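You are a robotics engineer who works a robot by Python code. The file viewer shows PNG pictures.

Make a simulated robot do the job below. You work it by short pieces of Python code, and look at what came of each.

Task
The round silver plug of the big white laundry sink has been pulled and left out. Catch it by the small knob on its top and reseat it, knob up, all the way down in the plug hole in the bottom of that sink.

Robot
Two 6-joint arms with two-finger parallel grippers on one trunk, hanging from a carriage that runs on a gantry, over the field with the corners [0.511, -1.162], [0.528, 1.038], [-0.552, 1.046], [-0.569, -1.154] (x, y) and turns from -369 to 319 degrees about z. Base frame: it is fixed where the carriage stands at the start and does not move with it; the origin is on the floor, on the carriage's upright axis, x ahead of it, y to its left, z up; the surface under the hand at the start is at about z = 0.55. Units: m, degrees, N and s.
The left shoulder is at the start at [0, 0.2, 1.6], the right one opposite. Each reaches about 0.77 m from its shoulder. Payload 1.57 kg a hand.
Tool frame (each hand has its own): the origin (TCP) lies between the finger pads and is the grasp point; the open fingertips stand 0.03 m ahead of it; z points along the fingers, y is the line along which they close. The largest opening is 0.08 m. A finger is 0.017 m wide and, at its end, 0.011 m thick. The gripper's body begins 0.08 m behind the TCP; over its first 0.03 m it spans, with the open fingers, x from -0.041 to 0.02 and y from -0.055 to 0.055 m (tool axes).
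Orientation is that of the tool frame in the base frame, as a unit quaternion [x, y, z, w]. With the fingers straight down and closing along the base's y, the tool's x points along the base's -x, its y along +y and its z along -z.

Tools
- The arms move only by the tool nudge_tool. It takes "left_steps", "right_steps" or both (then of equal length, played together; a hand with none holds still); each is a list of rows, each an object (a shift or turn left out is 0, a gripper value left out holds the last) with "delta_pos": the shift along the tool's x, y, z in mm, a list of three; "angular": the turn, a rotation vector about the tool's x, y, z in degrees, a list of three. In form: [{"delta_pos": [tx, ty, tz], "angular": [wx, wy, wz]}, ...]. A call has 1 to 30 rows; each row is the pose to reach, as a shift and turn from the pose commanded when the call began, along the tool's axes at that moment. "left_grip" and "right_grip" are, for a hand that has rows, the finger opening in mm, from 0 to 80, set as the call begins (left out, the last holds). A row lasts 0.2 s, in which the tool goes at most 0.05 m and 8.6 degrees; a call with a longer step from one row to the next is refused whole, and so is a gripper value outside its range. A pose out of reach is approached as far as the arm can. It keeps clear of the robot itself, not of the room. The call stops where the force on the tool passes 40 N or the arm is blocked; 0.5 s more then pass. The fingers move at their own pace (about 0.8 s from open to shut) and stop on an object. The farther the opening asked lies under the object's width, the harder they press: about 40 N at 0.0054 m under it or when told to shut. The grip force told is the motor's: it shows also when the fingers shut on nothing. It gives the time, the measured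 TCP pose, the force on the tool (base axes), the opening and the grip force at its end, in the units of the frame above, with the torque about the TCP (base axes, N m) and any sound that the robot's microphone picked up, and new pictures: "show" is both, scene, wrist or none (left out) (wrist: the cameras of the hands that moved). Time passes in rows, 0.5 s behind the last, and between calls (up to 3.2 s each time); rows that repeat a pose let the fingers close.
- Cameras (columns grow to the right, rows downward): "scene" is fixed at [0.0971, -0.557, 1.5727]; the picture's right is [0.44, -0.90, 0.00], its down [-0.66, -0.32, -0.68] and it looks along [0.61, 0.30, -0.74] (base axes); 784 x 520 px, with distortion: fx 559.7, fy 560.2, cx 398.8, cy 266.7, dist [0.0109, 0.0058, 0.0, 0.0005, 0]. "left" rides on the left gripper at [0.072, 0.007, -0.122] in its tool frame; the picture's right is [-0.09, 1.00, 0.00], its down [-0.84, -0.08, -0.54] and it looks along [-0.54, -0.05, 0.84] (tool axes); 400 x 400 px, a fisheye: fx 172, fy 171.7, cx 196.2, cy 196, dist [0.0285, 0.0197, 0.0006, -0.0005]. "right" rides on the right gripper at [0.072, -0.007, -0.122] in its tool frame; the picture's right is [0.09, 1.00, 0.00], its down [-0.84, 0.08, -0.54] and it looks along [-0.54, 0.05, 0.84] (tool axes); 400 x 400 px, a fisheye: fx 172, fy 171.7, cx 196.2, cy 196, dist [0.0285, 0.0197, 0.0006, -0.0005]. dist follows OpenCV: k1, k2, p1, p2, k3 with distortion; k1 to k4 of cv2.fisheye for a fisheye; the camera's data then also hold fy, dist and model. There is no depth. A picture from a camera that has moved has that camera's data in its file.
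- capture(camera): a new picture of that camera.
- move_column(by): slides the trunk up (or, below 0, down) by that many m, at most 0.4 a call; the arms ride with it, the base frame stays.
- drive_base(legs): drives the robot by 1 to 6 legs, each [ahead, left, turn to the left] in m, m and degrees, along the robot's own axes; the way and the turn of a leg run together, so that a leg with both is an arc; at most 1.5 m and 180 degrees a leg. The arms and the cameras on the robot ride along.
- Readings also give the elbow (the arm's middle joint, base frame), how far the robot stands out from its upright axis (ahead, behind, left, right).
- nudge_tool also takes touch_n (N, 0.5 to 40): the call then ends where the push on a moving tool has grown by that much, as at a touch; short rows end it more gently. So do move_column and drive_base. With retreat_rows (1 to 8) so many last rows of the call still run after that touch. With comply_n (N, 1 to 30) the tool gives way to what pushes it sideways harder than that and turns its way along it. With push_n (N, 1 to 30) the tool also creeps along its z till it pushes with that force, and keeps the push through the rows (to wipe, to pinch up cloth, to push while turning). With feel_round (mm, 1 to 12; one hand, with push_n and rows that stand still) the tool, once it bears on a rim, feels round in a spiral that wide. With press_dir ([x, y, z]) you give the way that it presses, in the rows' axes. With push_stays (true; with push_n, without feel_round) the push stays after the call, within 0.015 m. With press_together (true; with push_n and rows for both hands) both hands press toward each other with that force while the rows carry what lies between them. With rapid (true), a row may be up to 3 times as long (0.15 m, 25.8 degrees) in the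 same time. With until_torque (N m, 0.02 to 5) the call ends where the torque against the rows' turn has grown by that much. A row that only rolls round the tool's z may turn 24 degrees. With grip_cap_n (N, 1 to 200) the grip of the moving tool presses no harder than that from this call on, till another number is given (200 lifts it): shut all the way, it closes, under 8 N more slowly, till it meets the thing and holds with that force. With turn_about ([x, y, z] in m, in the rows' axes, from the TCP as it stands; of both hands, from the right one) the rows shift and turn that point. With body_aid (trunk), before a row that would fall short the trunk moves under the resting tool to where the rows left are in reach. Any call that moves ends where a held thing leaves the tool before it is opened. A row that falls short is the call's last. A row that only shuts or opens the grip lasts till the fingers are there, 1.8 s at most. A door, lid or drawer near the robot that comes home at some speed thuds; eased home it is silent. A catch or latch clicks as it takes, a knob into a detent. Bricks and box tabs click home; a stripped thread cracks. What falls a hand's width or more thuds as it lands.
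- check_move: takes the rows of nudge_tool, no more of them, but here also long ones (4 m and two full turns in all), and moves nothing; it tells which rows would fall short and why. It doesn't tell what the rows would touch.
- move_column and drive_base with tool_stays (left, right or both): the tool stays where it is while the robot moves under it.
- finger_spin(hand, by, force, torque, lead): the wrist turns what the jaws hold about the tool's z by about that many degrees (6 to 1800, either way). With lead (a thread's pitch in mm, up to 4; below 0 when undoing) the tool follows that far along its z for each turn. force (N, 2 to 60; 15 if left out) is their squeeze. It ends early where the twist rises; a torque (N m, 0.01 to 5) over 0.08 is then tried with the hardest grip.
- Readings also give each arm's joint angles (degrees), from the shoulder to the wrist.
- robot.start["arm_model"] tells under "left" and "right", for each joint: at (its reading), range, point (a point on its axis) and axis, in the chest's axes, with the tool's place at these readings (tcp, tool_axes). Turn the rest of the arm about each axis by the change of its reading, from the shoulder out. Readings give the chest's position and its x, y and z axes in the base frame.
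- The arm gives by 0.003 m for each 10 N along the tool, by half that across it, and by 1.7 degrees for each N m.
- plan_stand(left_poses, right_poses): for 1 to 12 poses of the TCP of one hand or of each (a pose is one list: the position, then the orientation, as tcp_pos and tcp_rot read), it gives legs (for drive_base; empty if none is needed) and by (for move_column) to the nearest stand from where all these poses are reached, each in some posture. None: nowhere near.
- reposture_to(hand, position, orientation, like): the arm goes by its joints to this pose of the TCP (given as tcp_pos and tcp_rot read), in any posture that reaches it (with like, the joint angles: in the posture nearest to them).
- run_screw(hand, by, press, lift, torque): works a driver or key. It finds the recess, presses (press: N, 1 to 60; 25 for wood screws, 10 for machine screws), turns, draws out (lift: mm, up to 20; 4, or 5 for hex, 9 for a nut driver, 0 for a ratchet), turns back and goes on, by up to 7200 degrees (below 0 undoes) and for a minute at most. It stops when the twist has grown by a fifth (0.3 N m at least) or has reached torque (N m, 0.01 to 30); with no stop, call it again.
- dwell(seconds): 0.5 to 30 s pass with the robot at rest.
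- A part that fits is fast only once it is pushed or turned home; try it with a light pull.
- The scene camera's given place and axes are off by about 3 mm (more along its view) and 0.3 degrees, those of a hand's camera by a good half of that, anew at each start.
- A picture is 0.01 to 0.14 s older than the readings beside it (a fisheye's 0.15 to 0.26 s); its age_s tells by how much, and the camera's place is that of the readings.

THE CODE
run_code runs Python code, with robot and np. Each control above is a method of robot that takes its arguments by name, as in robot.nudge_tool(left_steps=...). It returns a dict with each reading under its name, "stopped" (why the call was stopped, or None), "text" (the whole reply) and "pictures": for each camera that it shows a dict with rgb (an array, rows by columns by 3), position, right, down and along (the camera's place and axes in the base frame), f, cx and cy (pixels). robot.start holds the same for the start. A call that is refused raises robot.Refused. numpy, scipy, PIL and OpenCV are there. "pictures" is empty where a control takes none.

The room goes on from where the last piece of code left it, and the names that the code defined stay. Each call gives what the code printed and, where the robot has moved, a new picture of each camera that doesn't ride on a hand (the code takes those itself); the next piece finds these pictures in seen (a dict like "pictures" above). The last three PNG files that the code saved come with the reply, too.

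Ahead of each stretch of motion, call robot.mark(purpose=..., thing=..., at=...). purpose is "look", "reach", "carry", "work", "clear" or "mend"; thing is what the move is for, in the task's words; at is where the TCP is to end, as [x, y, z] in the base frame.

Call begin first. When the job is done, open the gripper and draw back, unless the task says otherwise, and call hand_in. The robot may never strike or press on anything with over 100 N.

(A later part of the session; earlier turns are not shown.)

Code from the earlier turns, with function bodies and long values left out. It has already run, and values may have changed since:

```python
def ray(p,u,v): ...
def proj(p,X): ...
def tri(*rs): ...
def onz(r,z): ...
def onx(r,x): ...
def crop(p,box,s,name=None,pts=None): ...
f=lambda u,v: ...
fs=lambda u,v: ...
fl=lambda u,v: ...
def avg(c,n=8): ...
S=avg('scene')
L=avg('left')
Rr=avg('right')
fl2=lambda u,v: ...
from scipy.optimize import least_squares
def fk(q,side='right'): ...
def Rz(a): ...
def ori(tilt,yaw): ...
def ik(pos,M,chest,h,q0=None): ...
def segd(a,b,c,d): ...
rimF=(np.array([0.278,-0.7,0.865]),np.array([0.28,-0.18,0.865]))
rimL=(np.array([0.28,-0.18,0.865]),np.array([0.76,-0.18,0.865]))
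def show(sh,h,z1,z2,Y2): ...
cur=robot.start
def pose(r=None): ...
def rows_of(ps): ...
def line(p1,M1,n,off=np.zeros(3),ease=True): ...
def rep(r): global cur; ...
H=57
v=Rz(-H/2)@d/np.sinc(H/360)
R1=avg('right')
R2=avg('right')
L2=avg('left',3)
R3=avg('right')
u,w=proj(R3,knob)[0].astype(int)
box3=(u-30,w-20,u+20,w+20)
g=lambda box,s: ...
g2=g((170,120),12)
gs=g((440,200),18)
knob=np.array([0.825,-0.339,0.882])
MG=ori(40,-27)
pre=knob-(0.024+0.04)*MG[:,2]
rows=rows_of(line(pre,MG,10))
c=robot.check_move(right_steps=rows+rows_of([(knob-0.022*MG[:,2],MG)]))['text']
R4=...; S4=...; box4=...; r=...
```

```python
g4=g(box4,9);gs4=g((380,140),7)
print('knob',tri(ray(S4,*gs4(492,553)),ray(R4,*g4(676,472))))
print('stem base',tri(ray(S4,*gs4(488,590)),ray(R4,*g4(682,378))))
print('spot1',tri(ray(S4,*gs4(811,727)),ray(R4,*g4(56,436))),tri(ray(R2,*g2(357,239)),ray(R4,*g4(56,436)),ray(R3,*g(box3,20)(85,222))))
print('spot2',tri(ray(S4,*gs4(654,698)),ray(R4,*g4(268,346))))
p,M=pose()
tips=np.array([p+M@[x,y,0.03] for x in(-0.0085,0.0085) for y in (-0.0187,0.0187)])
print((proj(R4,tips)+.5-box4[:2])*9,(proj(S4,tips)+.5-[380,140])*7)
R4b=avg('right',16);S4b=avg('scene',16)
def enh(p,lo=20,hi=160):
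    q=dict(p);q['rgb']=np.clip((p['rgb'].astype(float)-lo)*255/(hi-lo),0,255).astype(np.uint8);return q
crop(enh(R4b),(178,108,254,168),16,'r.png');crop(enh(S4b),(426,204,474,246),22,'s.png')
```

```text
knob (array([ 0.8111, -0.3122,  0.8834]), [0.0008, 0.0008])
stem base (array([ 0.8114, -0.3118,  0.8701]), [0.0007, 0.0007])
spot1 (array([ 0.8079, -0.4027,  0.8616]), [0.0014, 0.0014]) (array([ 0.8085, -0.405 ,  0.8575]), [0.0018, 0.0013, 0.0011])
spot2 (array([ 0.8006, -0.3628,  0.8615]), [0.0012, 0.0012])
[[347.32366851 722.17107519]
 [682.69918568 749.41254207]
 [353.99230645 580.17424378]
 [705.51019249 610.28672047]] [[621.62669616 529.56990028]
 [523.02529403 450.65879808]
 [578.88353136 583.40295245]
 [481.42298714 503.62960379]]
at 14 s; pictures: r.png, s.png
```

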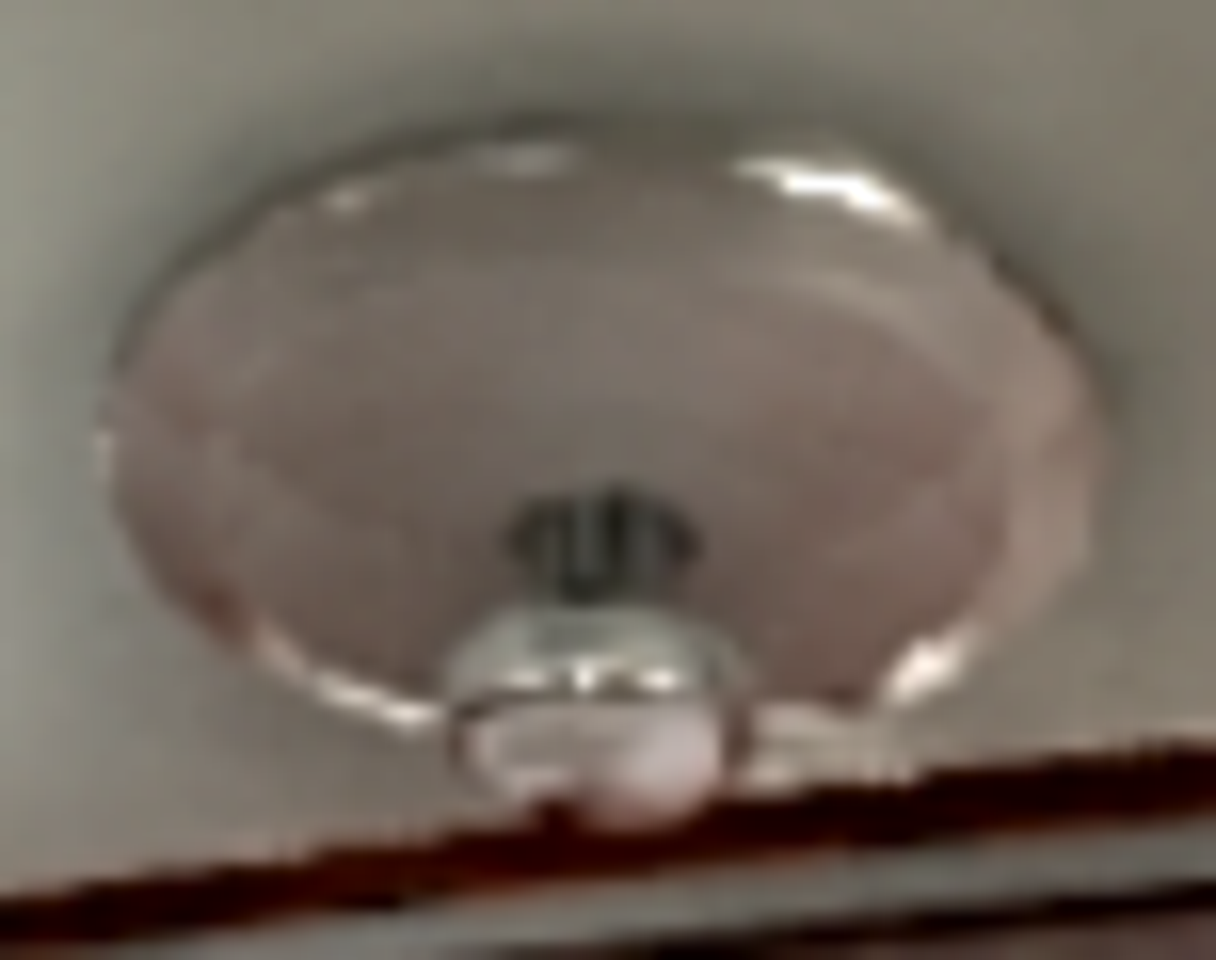

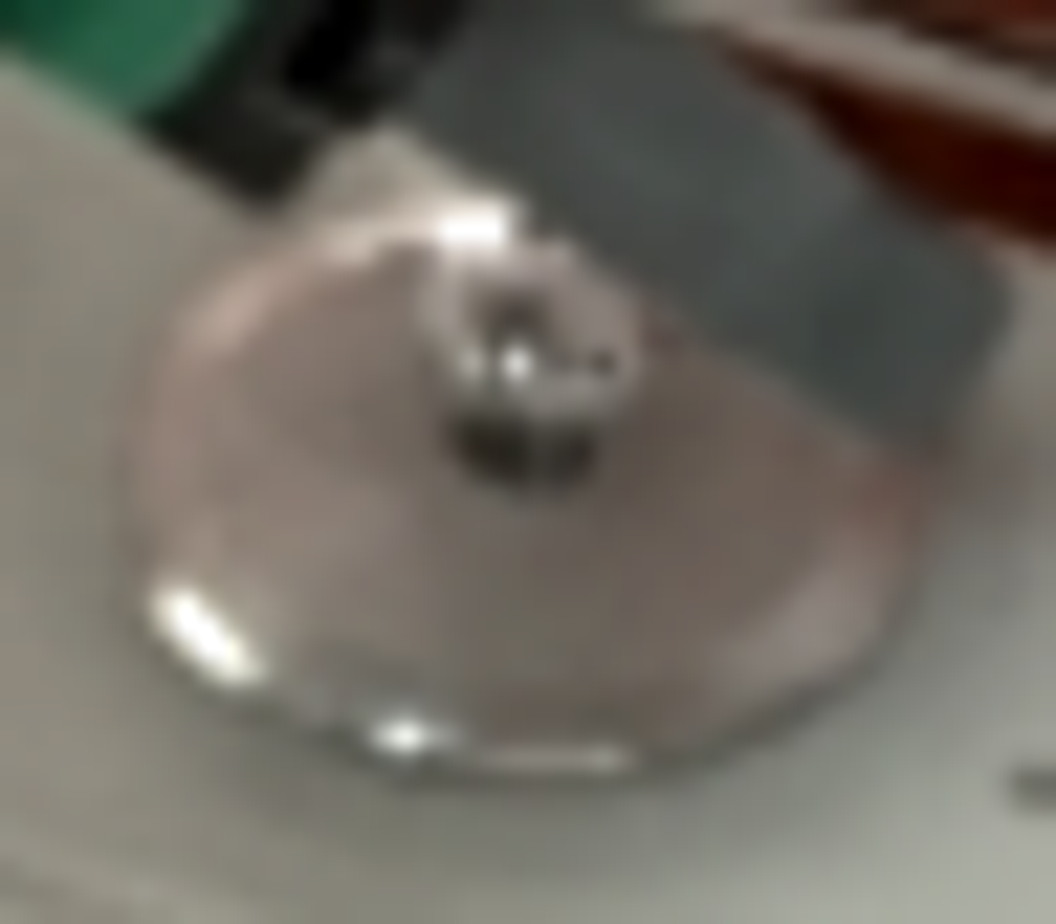

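```python
def fitcirc(views,x0):
    rays=[ray(p,*q) for p,qs in views for q in qs]
    def res(x):
        out=[]
        for o,d in rays:
            X=o+d*(x[2]-o[2])/d[2];out.append((np.hypot(*(X[:2]-x[:2]))-x[3])*1000)
        return out
    s=least_squares(res,x0);return s.x.round(4),np.std(s.fun).round(2)
a=g((178,108),16);b=g((426,204),22)
ra=[a(*q) for q in [(100,430),(130,540),(250,665),(400,728),(900,705),(1050,590),(1100,450),(1040,310),(880,180),(650,130),(450,150),(260,230),(150,330)]]
sb=[b(*q) for q in [(125,470),(150,350),(260,255),(420,200),(935,500),(880,650),(750,745),(550,778),(380,755),(220,680),(145,590)]]
cf=fitcirc([(R4b,ra),(S4b,sb)],[0.81,-0.31,0.865,0.033]);print(cf)
print(tri(ray(R4b,*a(597,715)),ray(S4b,*b(530,330))))
knob=np.array([0.8118,-0.3123,0.8825])
assert np.linalg.norm(cf[0][:2]-knob[:2])<0.003
KO=np.array([0.0005,0,0.023]);pg=knob-MG@KO;p0,_=pose();print(pg,pg-p0)
dd=pg-p0
ps=[(p0+np.r_[dd[:2]*sx,dd[2]*sz],MG) for sx,sz in [(0.35,0.05),(0.75,0.2),(0.97,0.45),(1,0.75),(1,1)]]
robot.mark(purpose='reach',thing='knob of the silver plug',at=pg.tolist())
r=robot.nudge_tool(right_steps=rows_of(ps),touch_n=4);rep(r)
R5=avg('right');S5=avg('scene');box5=(145,110,250,205)
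crop(enh(R5),box5,10,'r.png',pts=[knob]);crop(enh(S5),(410,185,490,255),13,'s.png',pts=[knob])
```

```text
(array([ 0.8121, -0.3118,  0.865 ,  0.0342]), np.float64(1.1))
(array([ 0.8107, -0.3119,  0.8838]), [0.0007, 0.0007])
[ 0.79896853 -0.30576204  0.90044042] [ 0.00926853  0.01363796 -0.02945958]
stopped None
time 16.4
left_tcp_pos [0.1293, 0.1141, 0.9184]
right_tcp_pos [0.7979, -0.3063, 0.9004]
right_tcp_rot [0.222, 0.914, -0.078, 0.332]
right_force [-0.5, -0.4, 0.1]
right_ft_torque [0.03, -0.01, -0.06]
right_gripper_width 0.0374
right_gripper_force 0.0
right_joint angles [48.0, 19.1, 0.0, 47.0, -37.7, -38.4, 60.9]
right_elbow [0.469, -0.2748, 1.2]
right joints allow a turn about the tool's z of [110.0, -230.0]
trunk travel left (down, up) [-0.474, 0.162]
robot x, y, heading [0.1752, -0.189, 57.1]
stands out [0.295, 0.157, 0.263, 0.618]
chest position [0.1734, -0.186, 1.4743]
at 16 s; pictures: scene, r.png, s.png
```

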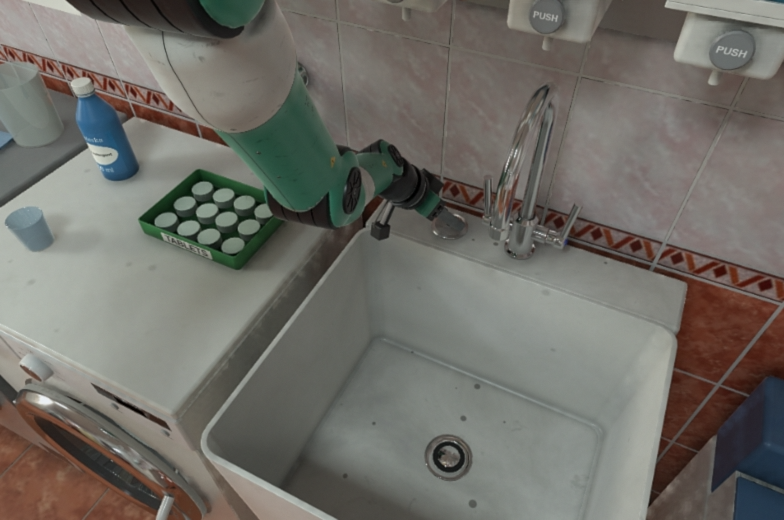

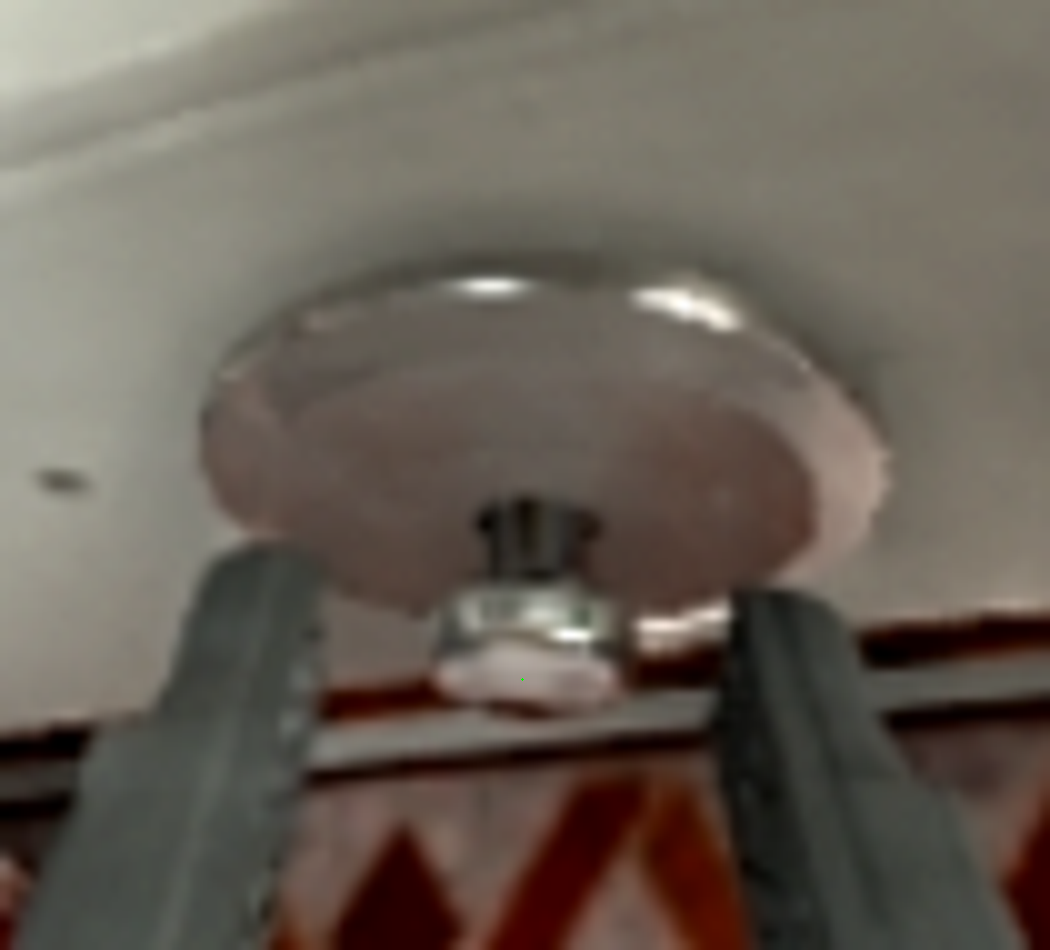

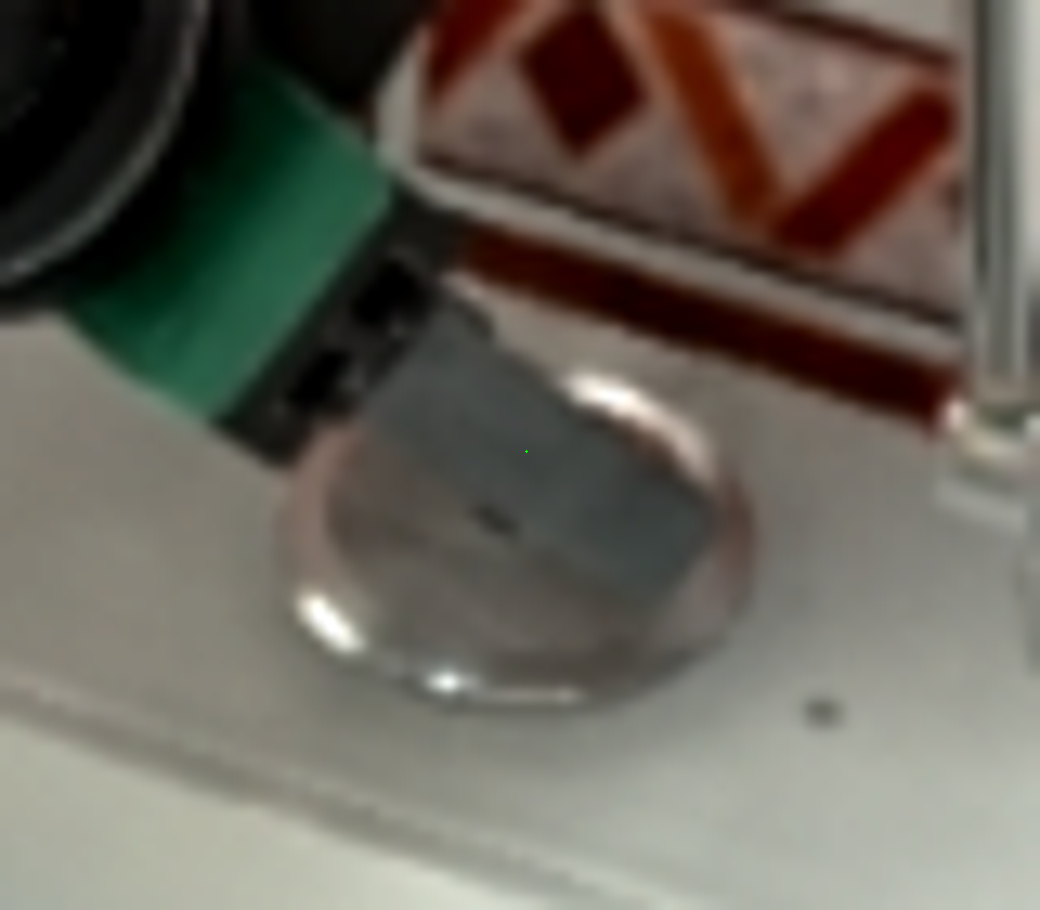

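```python
g5=g(box5,10)
k1=tri(ray(R4b,*a(597,715)),ray(R5,*g5(532,648)));print(k1)
k2=tri(ray(R4b,*a(597,715)),ray(R5,*g5(532,648)),ray(S4b,*b(530,330)));print(k2)
r5=[g5(*q) for q in [(200,440),(225,375),(310,305),(420,265),(540,255),(680,280),(800,350),(870,430),(888,480),(860,540),(800,580),(680,628),(400,608),(240,520)]]
print(fitcirc([(R4b,ra),(R5,r5)],[0.81,-0.31,0.865,0.033]))
print(fitcirc([(R4b,ra),(R5,r5),(S4b,sb)],[0.81,-0.31,0.865,0.033]))
def fitr(view,rad,x0):
    rays=[ray(view[0],*q) for q in view[1]]
    s=least_squares(lambda x:[(np.hypot(*((o+d*(x[2]-o[2])/d[2])[:2]-x[:2]))-rad)*1000 for o,d in rays],x0);return s.x.round(4),np.std(s.fun).round(2)
def fitz(view,z,x0):
    rays=[ray(view[0],*q) for q in view[1]]
    s=least_squares(lambda x:[(np.hypot(*((o+d*(z-o[2])/d[2])[:2]-x[:2]))-x[2])*1000 for o,d in rays],x0);return s.x.round(4),np.std(s.fun).round(2)
print(fitz((S4b,sb),0.863,[0.81,-0.31,0.03]))
def ang(p,q1,q2):return np.arccos(ray(p,*q1)[1]@ray(p,*q2)[1])
rad=np.sin(ang(S4b,b(125,470),b(935,500))/2)*np.linalg.norm(S4b['position']-[0.812,-0.312,0.863]);print(rad)
for p,q1,q2 in [(R4b,a(100,430),a(1100,450)),(R5,g5(200,440),g5(888,480))]:
    dd=ray(p,*q1)[1]+ray(p,*q2)[1];dd/=np.linalg.norm(dd);print(p['position']+dd*rad/np.sin(ang(p,q1,q2)/2))
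print('spot2',tri(ray(R4,*g4(268,346)),ray(R5,*g5(62,481))))
p,M=pose();print(M.T@(k1[0]-p),M.T@(k2[0]-p))
tips=np.array([p+M@[x,y,0.03] for x in(-0.0085,0.0085) for y in (-0.0187,0.0187)]);print((proj(R5,tips)+.5-box5[:2])*10,tips)
```

```text
(array([ 0.8267, -0.3177,  0.8723]), [0.0004, 0.0004])
(array([ 0.8128, -0.3118,  0.881 ]), [0.0014, 0.0019, 0.0016])
(array([ 0.8291, -0.3185,  0.8504,  0.0383]), np.float64(1.22))
(array([ 0.8145, -0.3118,  0.8613,  0.0347]), np.float64(2.16))
(array([ 0.8156, -0.3109,  0.035 ]), np.float64(0.64))
0.03372427020192953
[ 0.81178643 -0.31271967  0.85924465]
[ 0.81154126 -0.31114465  0.85847982]
spot2 (array([ 0.8111, -0.3716,  0.8502]), [0.0004, 0.0004])
[-0.00564415  0.00289183  0.04133752] [0.0003368  0.00182658 0.0250034 ]
[[316.32121445 708.24973839]
 [690.5783439  738.73259788]
 [322.9795213  550.24164558]
 [715.5034063  583.75509452]] [[ 0.81229319 -0.33462869  0.88272908]
 [ 0.82939084 -0.30136613  0.88290932]
 [ 0.80071111 -0.32861622  0.87183387]
 [ 0.81780876 -0.29535366  0.87201411]]
at 16 s; pictures: none, as the robot has not moved
```

```python
r=robot.nudge_tool(right_steps=[{'delta_pos':[0.3,0.7,2.5]}]*5,right_grip=0,grip_cap_n=35);rep(r)
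R6=avg('right');S6=avg('scene')
crop(enh(R6),box5,10,'r.png');crop(enh(S6),(410,185,490,255),13,'s.png')
```

```text
stopped None
time 17.5
left_tcp_pos [0.1293, 0.1141, 0.9184]
right_tcp_pos [0.8001, -0.3052, 0.8985]
right_tcp_rot [0.222, 0.914, -0.078, 0.332]
right_force [0.5, 0.3, 0.0]
right_mean force [0.63, -0.07, -0.16]
right_ft_torque [0.03, 0.04, -0.02]
right_gripper_width 0.0197
right_gripper_force 24.6
right_joint angles [48.0, 20.2, 0.0, 44.5, -38.7, -37.3, 62.3]
right_elbow [0.4809, -0.2748, 1.2009]
right joints allow a turn about the tool's z of [110.0, -230.0]
trunk travel left (down, up) [-0.474, 0.162]
robot x, y, heading [0.1752, -0.189, 57.1]
stands out [0.295, 0.157, 0.263, 0.618]
chest position [0.1733, -0.186, 1.4742]
at 18 s; pictures: scene, r.png, s.png
```

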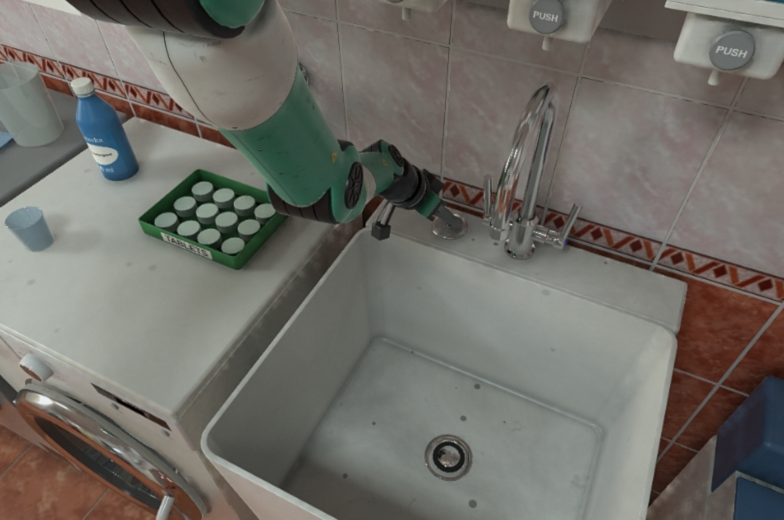

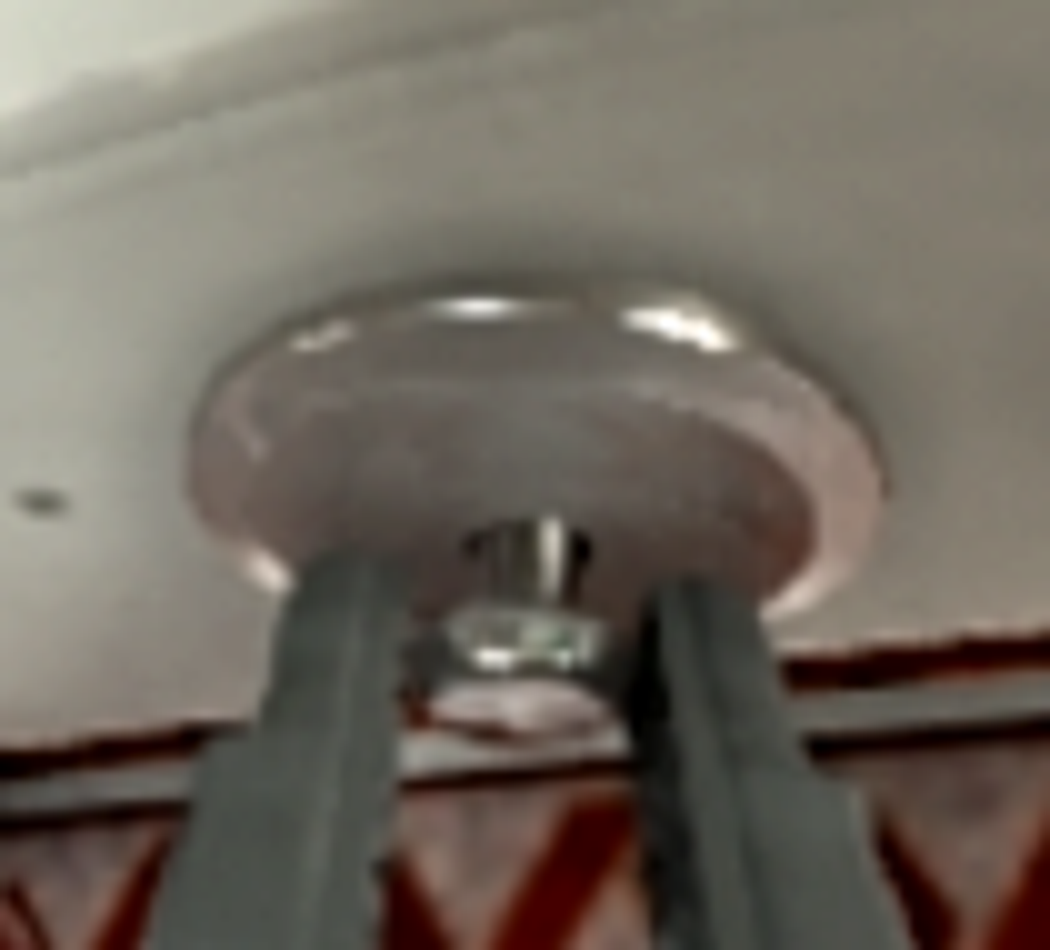

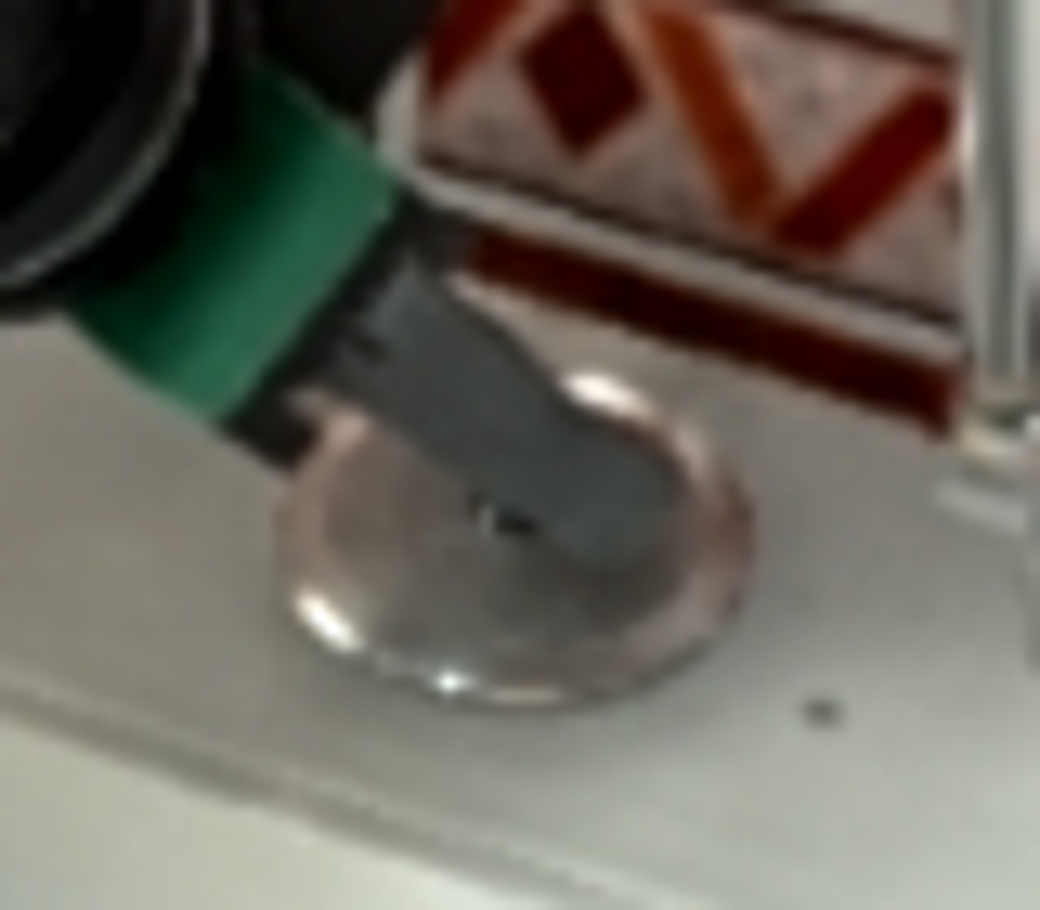

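```python
from scipy.interpolate import PchipInterpolator
pG,MGm=pose();kn=np.array([0.8125,-0.3115,0.8805]);KO=MGm.T@(kn-pG);print(KO)
DR=np.array([0.541,-0.443,0.548])
W=np.array([[*kn,0],[kn[0]-0.004,kn[1],kn[2]+0.018,0],[0.765,-0.318,0.907,0],[0.69,-0.338,0.897,-5],[0.60,-0.392,0.85,-22],[0.55,-0.434,0.81,-38],[DR[0],DR[1],0.803,-41]])
ip=PchipInterpolator([0,2,4,6,9,12,13],W)
ps=[];q=cur['right_joint angles'];ch=np.array(cur['chest position'])
for i in range(1,14):
    w=ip(i);M=Rz(w[3])@MGm;ps.append((w[:3]-M@KO,M))
    q,e,el,wr=ik(*ps[-1],ch,57.1,q);print(w.round(3),q,e)
pts=fk(q)[2]@Rz(57.1).T+ch-[0,0,0.205];fa=pts[5]+(pts[4]-pts[5])*1.5
print('rim',segd(fa,pts[5],*rimF),segd(fa,pts[5],*rimL),pts[3])
rows=rows_of(ps);c=robot.check_move(right_steps=rows)['text'];print(c)
if 'short' not in c:
    robot.mark(purpose='carry',thing='silver plug to the plug hole',at=(np.array([DR[0],DR[1],0.57])-ps[-1][1]@KO).tolist())
    r=robot.nudge_tool(right_steps=rows);rep(r)
    R7=avg('right');S7=avg('scene')
    crop(enh(R7),box5,10,'r.png');crop(R7,(0,0,400,400),2,'l.png')
```

```text
[ 0.00085985 -0.00002106  0.02273126]
[ 0.811 -0.312  0.891  0.   ] [ 47.7  18.2   0.   50.9 -35.4 -40.8  58.1] 0.0
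[ 0.808 -0.312  0.898  0.   ] [ 47.7  16.4   0.   55.8 -33.5 -43.4  55.6] 0.0
[ 0.793 -0.314  0.904  0.   ] [ 47.5  11.9   0.   63.9 -31.6 -46.6  52.9] 0.0
[ 0.765 -0.318  0.907  0.   ] [ 47.5   5.6   0.   73.2 -30.2 -49.1  50.9] 0.0
[ 0.729 -0.326  0.904 -1.655] [ 47.1  -1.    0.   80.4 -31.1 -50.6  52.7] 0.0
[ 0.69  -0.338  0.897 -5.   ] [ 46.6  -7.1   0.   85.1 -33.5 -51.5  57.9] 0.0
[ 0.657 -0.354  0.885 -9.689] [ 46.8 -11.2   0.   85.7 -36.9 -51.2  65. ] 0.0
[  0.625  -0.374   0.867 -15.902] [ 47.7 -13.4   0.   82.8 -41.1 -50.4  74.2] 0.0
[  0.6    -0.392   0.85  -22.   ] [ 49.2 -14.1   0.   78.5 -44.7 -49.6  82.6] 0.0
[  0.58   -0.408   0.835 -27.775] [ 51.  -13.6   0.   73.8 -47.6 -49.2  89.9] 0.0
[  0.563  -0.422   0.821 -33.442] [ 53.2 -12.3   0.   68.2 -50.2 -48.7  96.7] 0.0
[  0.55   -0.434   0.81  -38.   ] [ 55.7 -10.8   0.   63.3 -52.4 -47.8 101.7] 0.0
[  0.541  -0.443   0.803 -41.   ] [ 58.   -9.8   0.   60.  -54.  -46.8 104.7] 0.0
rim 0.07079550349472034 0.11517409574665992 [ 0.32226257 -0.29411137  0.96500441]
every row is in reach
stopped None
time 20.6
left_tcp_pos [0.1292, 0.114, 0.9184]
right_tcp_pos [0.5326, -0.4305, 0.8202]
right_tcp_rot [0.526, 0.779, -0.191, 0.283]
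right_force [0.1, 0.6, -0.3]
right_ft_torque [0.0, 0.02, -0.02]
right_gripper_width 0.0196
right_gripper_force 31.2
right_joint angles [58.3, -9.9, 0.0, 59.4, -54.6, -46.5, 105.1]
right_elbow [0.3228, -0.2965, 1.1697]
right joints allow a turn about the tool's z of [60.0, -270.0]
trunk travel left (down, up) [-0.474, 0.162]
robot x, y, heading [0.1752, -0.189, 57.1]
stands out [0.295, 0.157, 0.263, 0.467]
chest position [0.1733, -0.186, 1.4743]
at 21 s; pictures: scene, r.png, l.png
```

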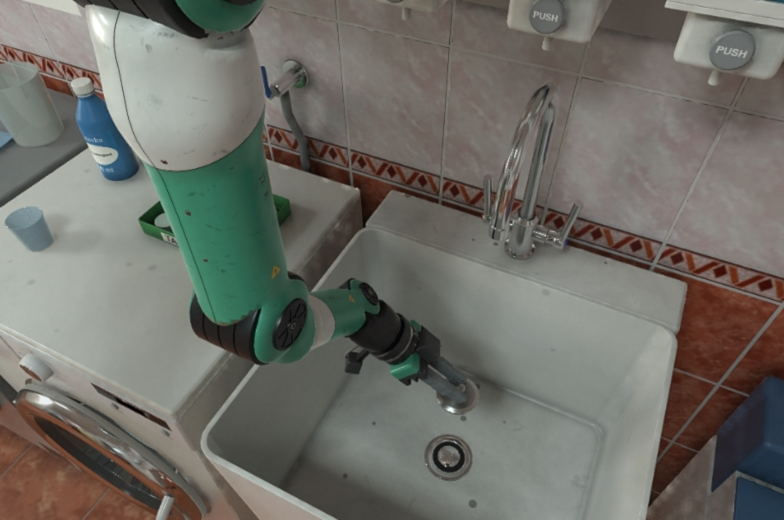

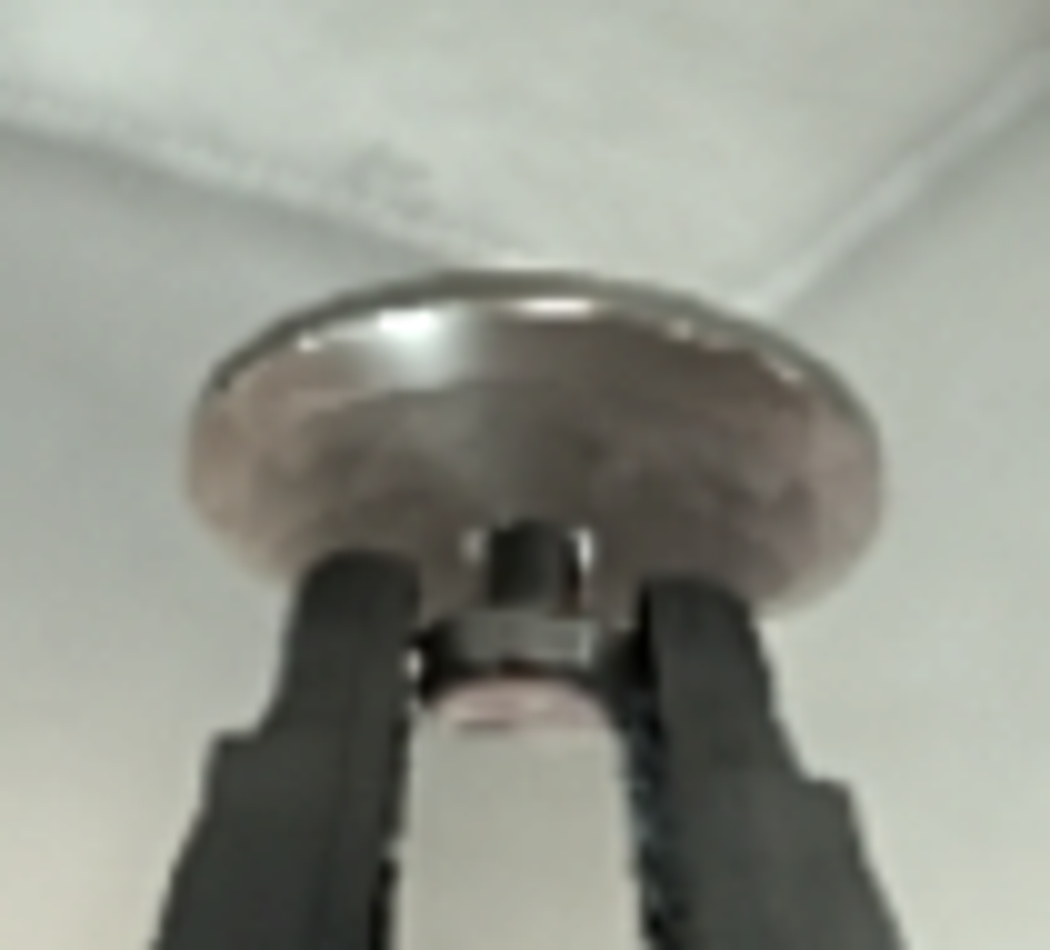

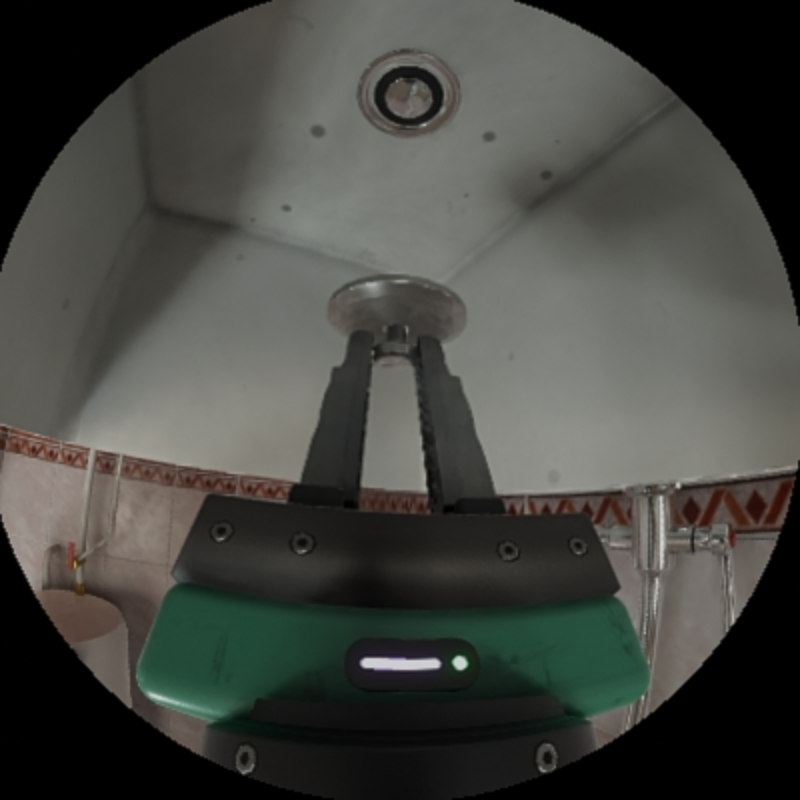

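```python
box7=(170,15,240,80);crop(enh(R7),box7,15,'r.png');bs7=(415,360,495,490);crop(enh(S7,20,190),bs7,9,'s.png')
from scipy.ndimage import map_coordinates
def edgefit(p,c,z,r0,r1,sign,angs=np.arange(0,360,10)):
    gimg=p['rgb'].astype(float)[...,1];out=[];rs=np.linspace(r0,r1,60)
    for t in np.radians(angs):
        X=np.c_[c[0]+rs*np.cos(t),c[1]+rs*np.sin(t),np.full(60,z)];uv=proj(p,X)
        vv=map_coordinates(gimg,[uv[:,1],uv[:,0]],order=3);i=np.argmax(sign*np.gradient(vv));out.append(tuple(uv[i]))
    return out
cS=onz(ray(S7,*g((420,428),16)(463,465)),0.55);cR=onz(ray(R7,204,48),0.55);print(cS,cR)
eS=edgefit(S7,cS,0.55,0.025,0.036,1);eR=edgefit(R7,cR,0.55,0.025,0.036,1)
print('black outer',fitcirc([(S7,eS),(R7,eR)],[0.54,-0.44,0.55,0.03]))
for z in (0.54,0.55,0.56):print(z,fitz((S7,eS),z,[0.54,-0.44,0.03]),fitz((R7,eR),z,[0.54,-0.44,0.03]))
```

```text
[ 0.544  -0.4436  0.55  ] [ 0.5372 -0.4417  0.55  ]
black outer (array([ 0.5397, -0.4421,  0.5538,  0.0301]), np.float64(2.45))
0.54 (array([ 0.5488, -0.442 ,  0.0304]), np.float64(0.2)) (array([ 0.5393, -0.4465,  0.0313]), np.float64(0.94))
0.55 (array([ 0.5444, -0.4431,  0.0301]), np.float64(0.2)) (array([ 0.5374, -0.4423,  0.0303]), np.float64(0.91))
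0.56 (array([ 0.54  , -0.4442,  0.0299]), np.float64(0.19)) (array([ 0.5356, -0.438 ,  0.0294]), np.float64(0.88))
at 21 s; pictures: r.png, s.png
```

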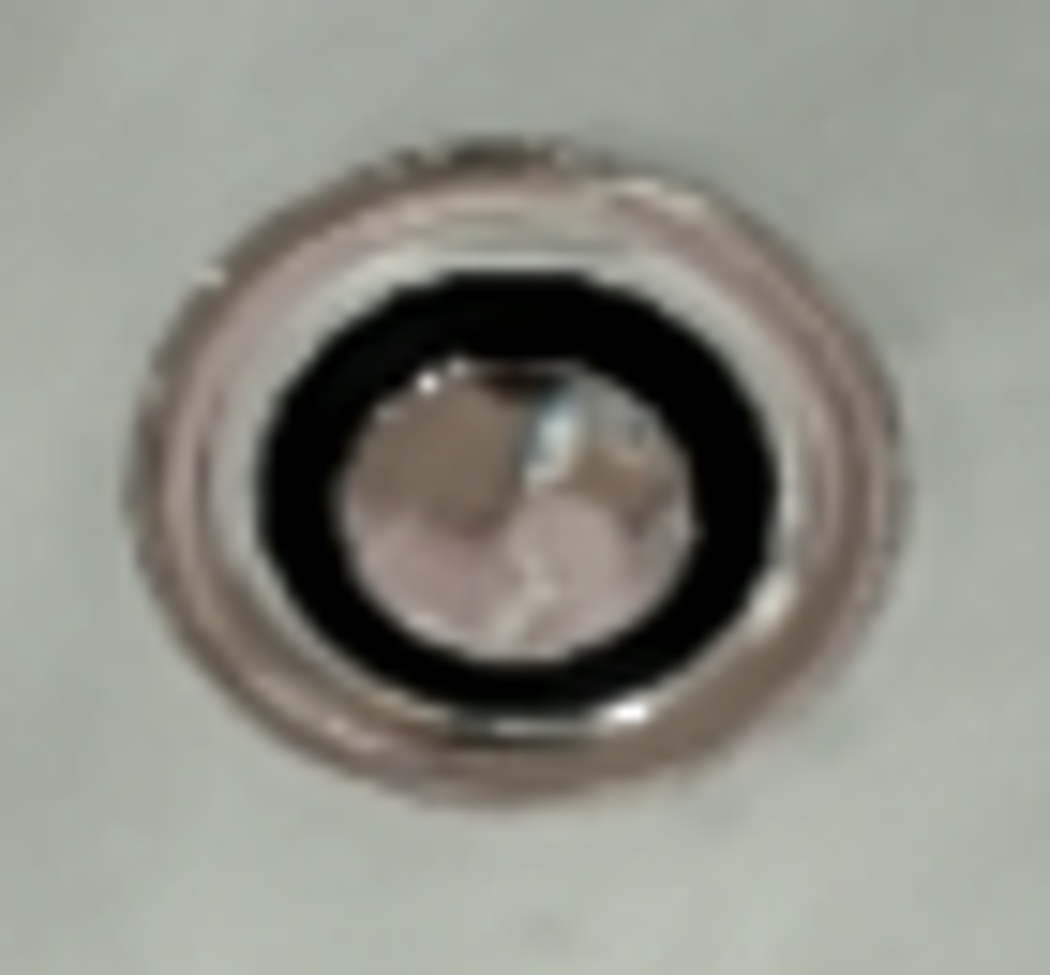

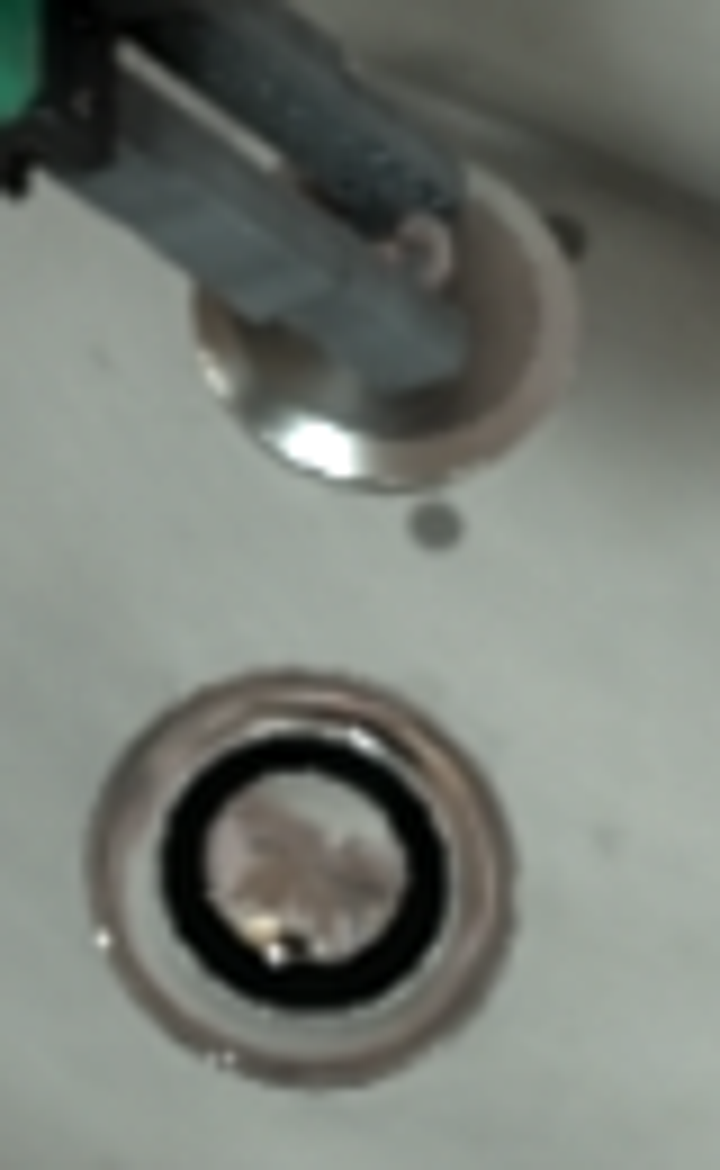

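```python
r=robot.move_column(by=-0.198);rep(r)
R8=avg('right',12);S8=avg('scene',12)
box8=(140,85,260,195);crop(enh(R8),box8,10,'r.png');bs8=(412,415,484,487);crop(enh(S8,20,190),bs8,14,'s.png')
p,M=pose();print(p+M@KO)
```

```text
stopped None
time 23.6
left_tcp_pos [0.1295, 0.1144, 0.7202]
right_tcp_pos [0.5329, -0.4319, 0.6215]
right_tcp_rot [0.525, 0.779, -0.191, 0.283]
right_force [1.1, -0.2, -1.3]
right_ft_torque [0.01, 0.02, -0.03]
right_gripper_width 0.0196
right_gripper_force 31.6
right_joint angles [58.3, -9.9, 0.0, 59.4, -54.6, -46.5, 105.0]
right_elbow [0.3202, -0.2905, 0.9702]
trunk travel left (down, up) [-0.276, 0.36]
robot x, y, heading [0.1752, -0.189, 57.1]
stands out [0.295, 0.157, 0.263, 0.468]
chest position [0.1736, -0.1863, 1.2767]
[ 0.53810199 -0.44482891  0.60352133]
at 24 s; pictures: scene, r.png, s.png
```

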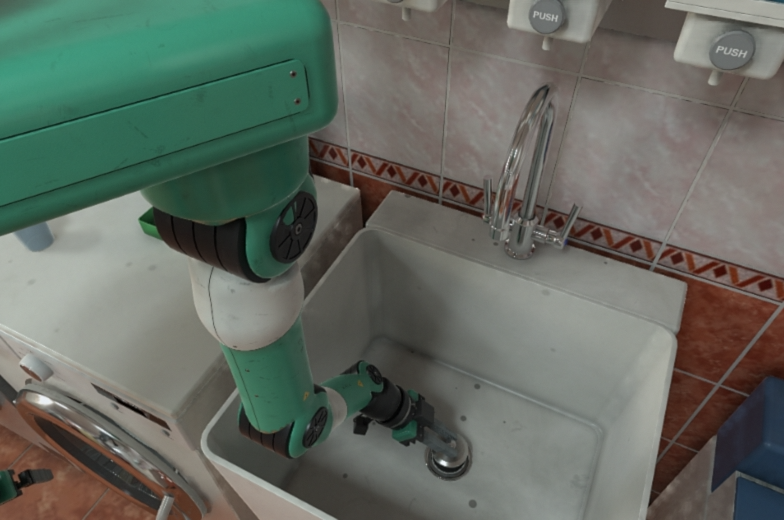

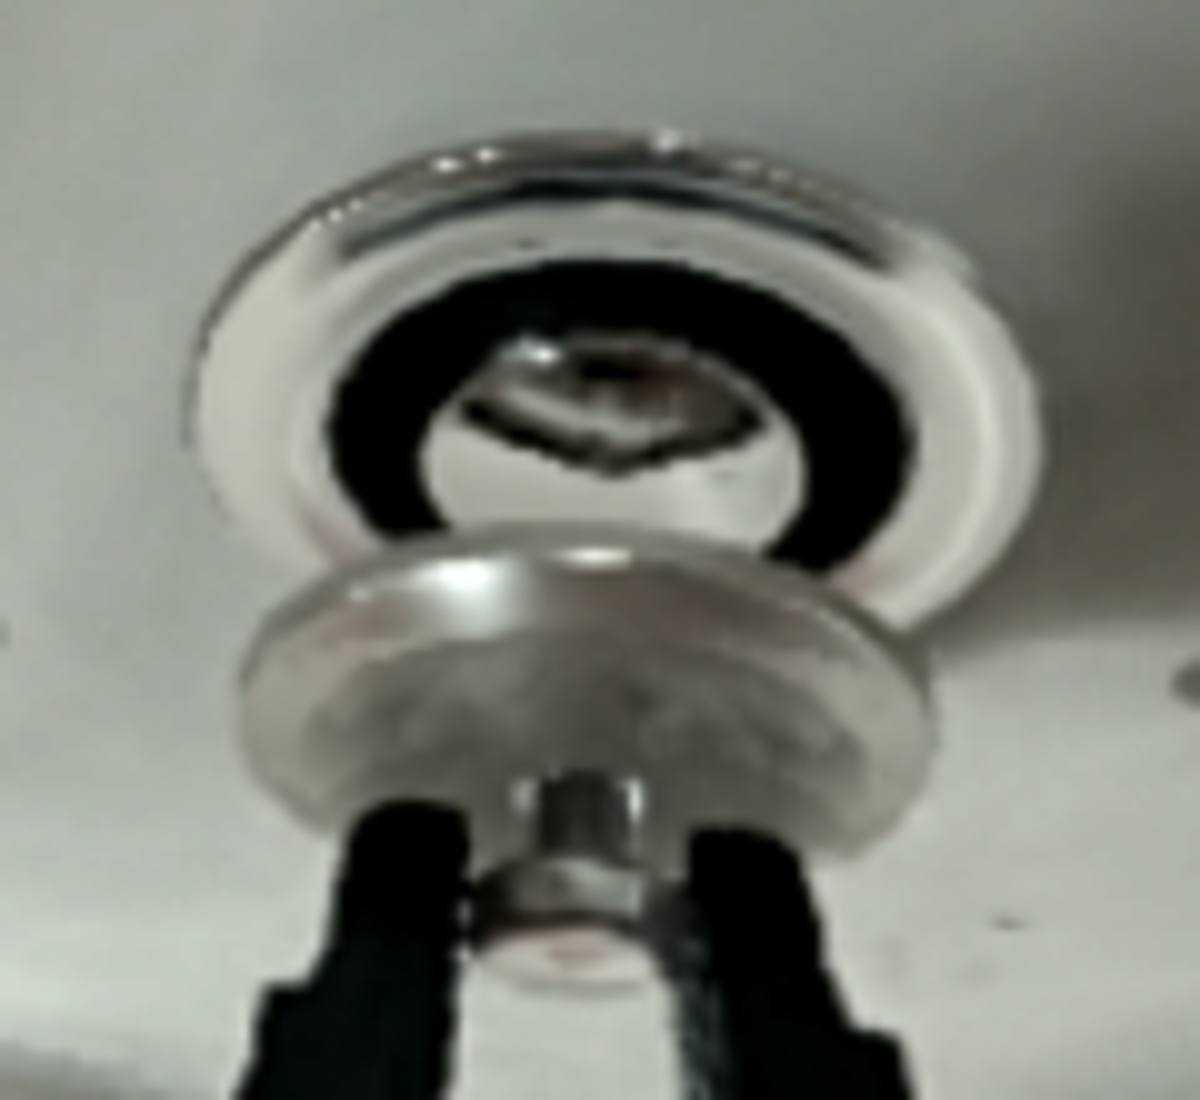

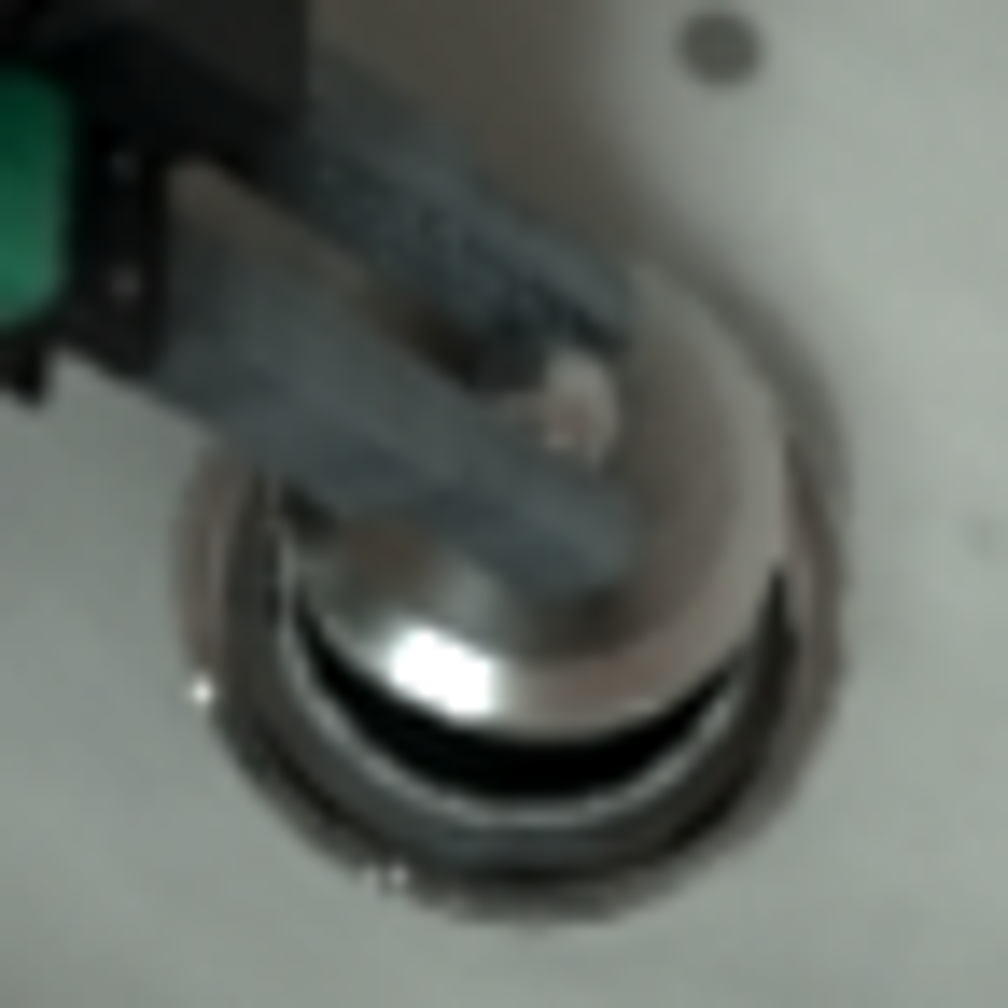

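```python
g8=g(box8,10);h8=g(bs8,14)
pr=[g8(*q) for q in [(240,700),(255,770),(320,828),(275,620),(380,550),(480,525),(570,520),(700,535),(820,580),(900,635),(935,720),(915,800),(860,850)]]
psn=[h8(*q) for q in [(298,590),(360,665),(450,722),(550,740),(650,722),(740,655),(778,570),(788,480),(770,400),(715,320),(640,265)]]
zp=0.5855
cR=fitz((R8,pr),zp,[.54,-.44,.03]);cS=fitz((S8,psn),zp,[.54,-.44,.03]);print('plug',cR,cS)
e8=edgefit(R8,onz(ray(R8,*g8(620,455)),0.55),0.55,0.025,0.035,1,np.arange(112-125,112+125,8))
fo=[g8(*q) for q in [(185,420),(210,310),(300,215),(420,150),(580,128),(750,148),(890,215),(990,305),(1043,430),(1010,545),(930,615),(230,535)]]
foS=edgefit(S7,[0.5444,-0.4431],0.55,0.042,0.05,1)
for z in (0.545,0.548,0.551,0.554,0.557):
    a8=fitz((R8,e8),z,[.54,-.44,.03]);aS=fitz((S7,eS),z,[.54,-.44,.03]);a7=fitz((R7,eR),z,[.54,-.44,.03])
    print(z,a8,aS,a7[0],'dR',(a8[0]-cR[0])[:2]*1000,'dS',(aS[0]-cS[0])[:2]*1000)
    print('   flange',fitz((R8,fo),z,[.54,-.44,.04]),fitz((S7,foS),z,[.54,-.44,.04]))
```

```text
plug (array([ 0.5389, -0.4405,  0.0346]), np.float64(0.77)) (array([ 0.5427, -0.4435,  0.0344]), np.float64(0.31))
0.545 (array([ 0.5433, -0.4467,  0.032 ]), np.float64(0.3)) (array([ 0.5466, -0.4426,  0.0303]), np.float64(0.2)) [ 0.5383 -0.4444  0.0308] dR [ 4.4 -6.2] dS [3.9 0.9]
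   flange (array([ 0.5425, -0.4468,  0.0477]), np.float64(0.51)) (array([ 0.5459, -0.4423,  0.0454]), np.float64(0.46))
0.548 (array([ 0.5417, -0.4433,  0.0312]), np.float64(0.3)) (array([ 0.5453, -0.4429,  0.0302]), np.float64(0.2)) [ 0.5378 -0.4431  0.0305] dR [ 2.8 -2.8] dS [2.6 0.6]
   flange (array([ 0.5409, -0.4435,  0.0465]), np.float64(0.49)) (array([ 0.5445, -0.4426,  0.0453]), np.float64(0.46))
0.551 (array([ 0.5401, -0.44  ,  0.0305]), np.float64(0.29)) (array([ 0.544 , -0.4432,  0.0301]), np.float64(0.2)) [ 0.5372 -0.4418  0.0302] dR [1.2 0.5] dS [1.3 0.3]
   flange (array([ 0.5394, -0.4401,  0.0454]), np.float64(0.48)) (array([ 0.5432, -0.443 ,  0.0452]), np.float64(0.46))
0.554 (array([ 0.5386, -0.4367,  0.0297]), np.float64(0.28)) (array([ 0.5426, -0.4436,  0.03  ]), np.float64(0.19)) [ 0.5367 -0.4406  0.0299] dR [-0.3  3.8] dS [-0.1 -0.1]
   flange (array([ 0.5378, -0.4368,  0.0442]), np.float64(0.47)) (array([ 0.5419, -0.4433,  0.045 ]), np.float64(0.46))
0.557 (array([ 0.537 , -0.4333,  0.0289]), np.float64(0.27)) (array([ 0.5413, -0.4439,  0.0299]), np.float64(0.19)) [ 0.5361 -0.4393  0.0297] dR [-1.9  7.2] dS [-1.4 -0.4]
   flange (array([ 0.5362, -0.4334,  0.0431]), np.float64(0.46)) (array([ 0.5406, -0.4437,  0.0449]), np.float64(0.46))
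at 24 s; pictures: none, as the robot has not moved
```

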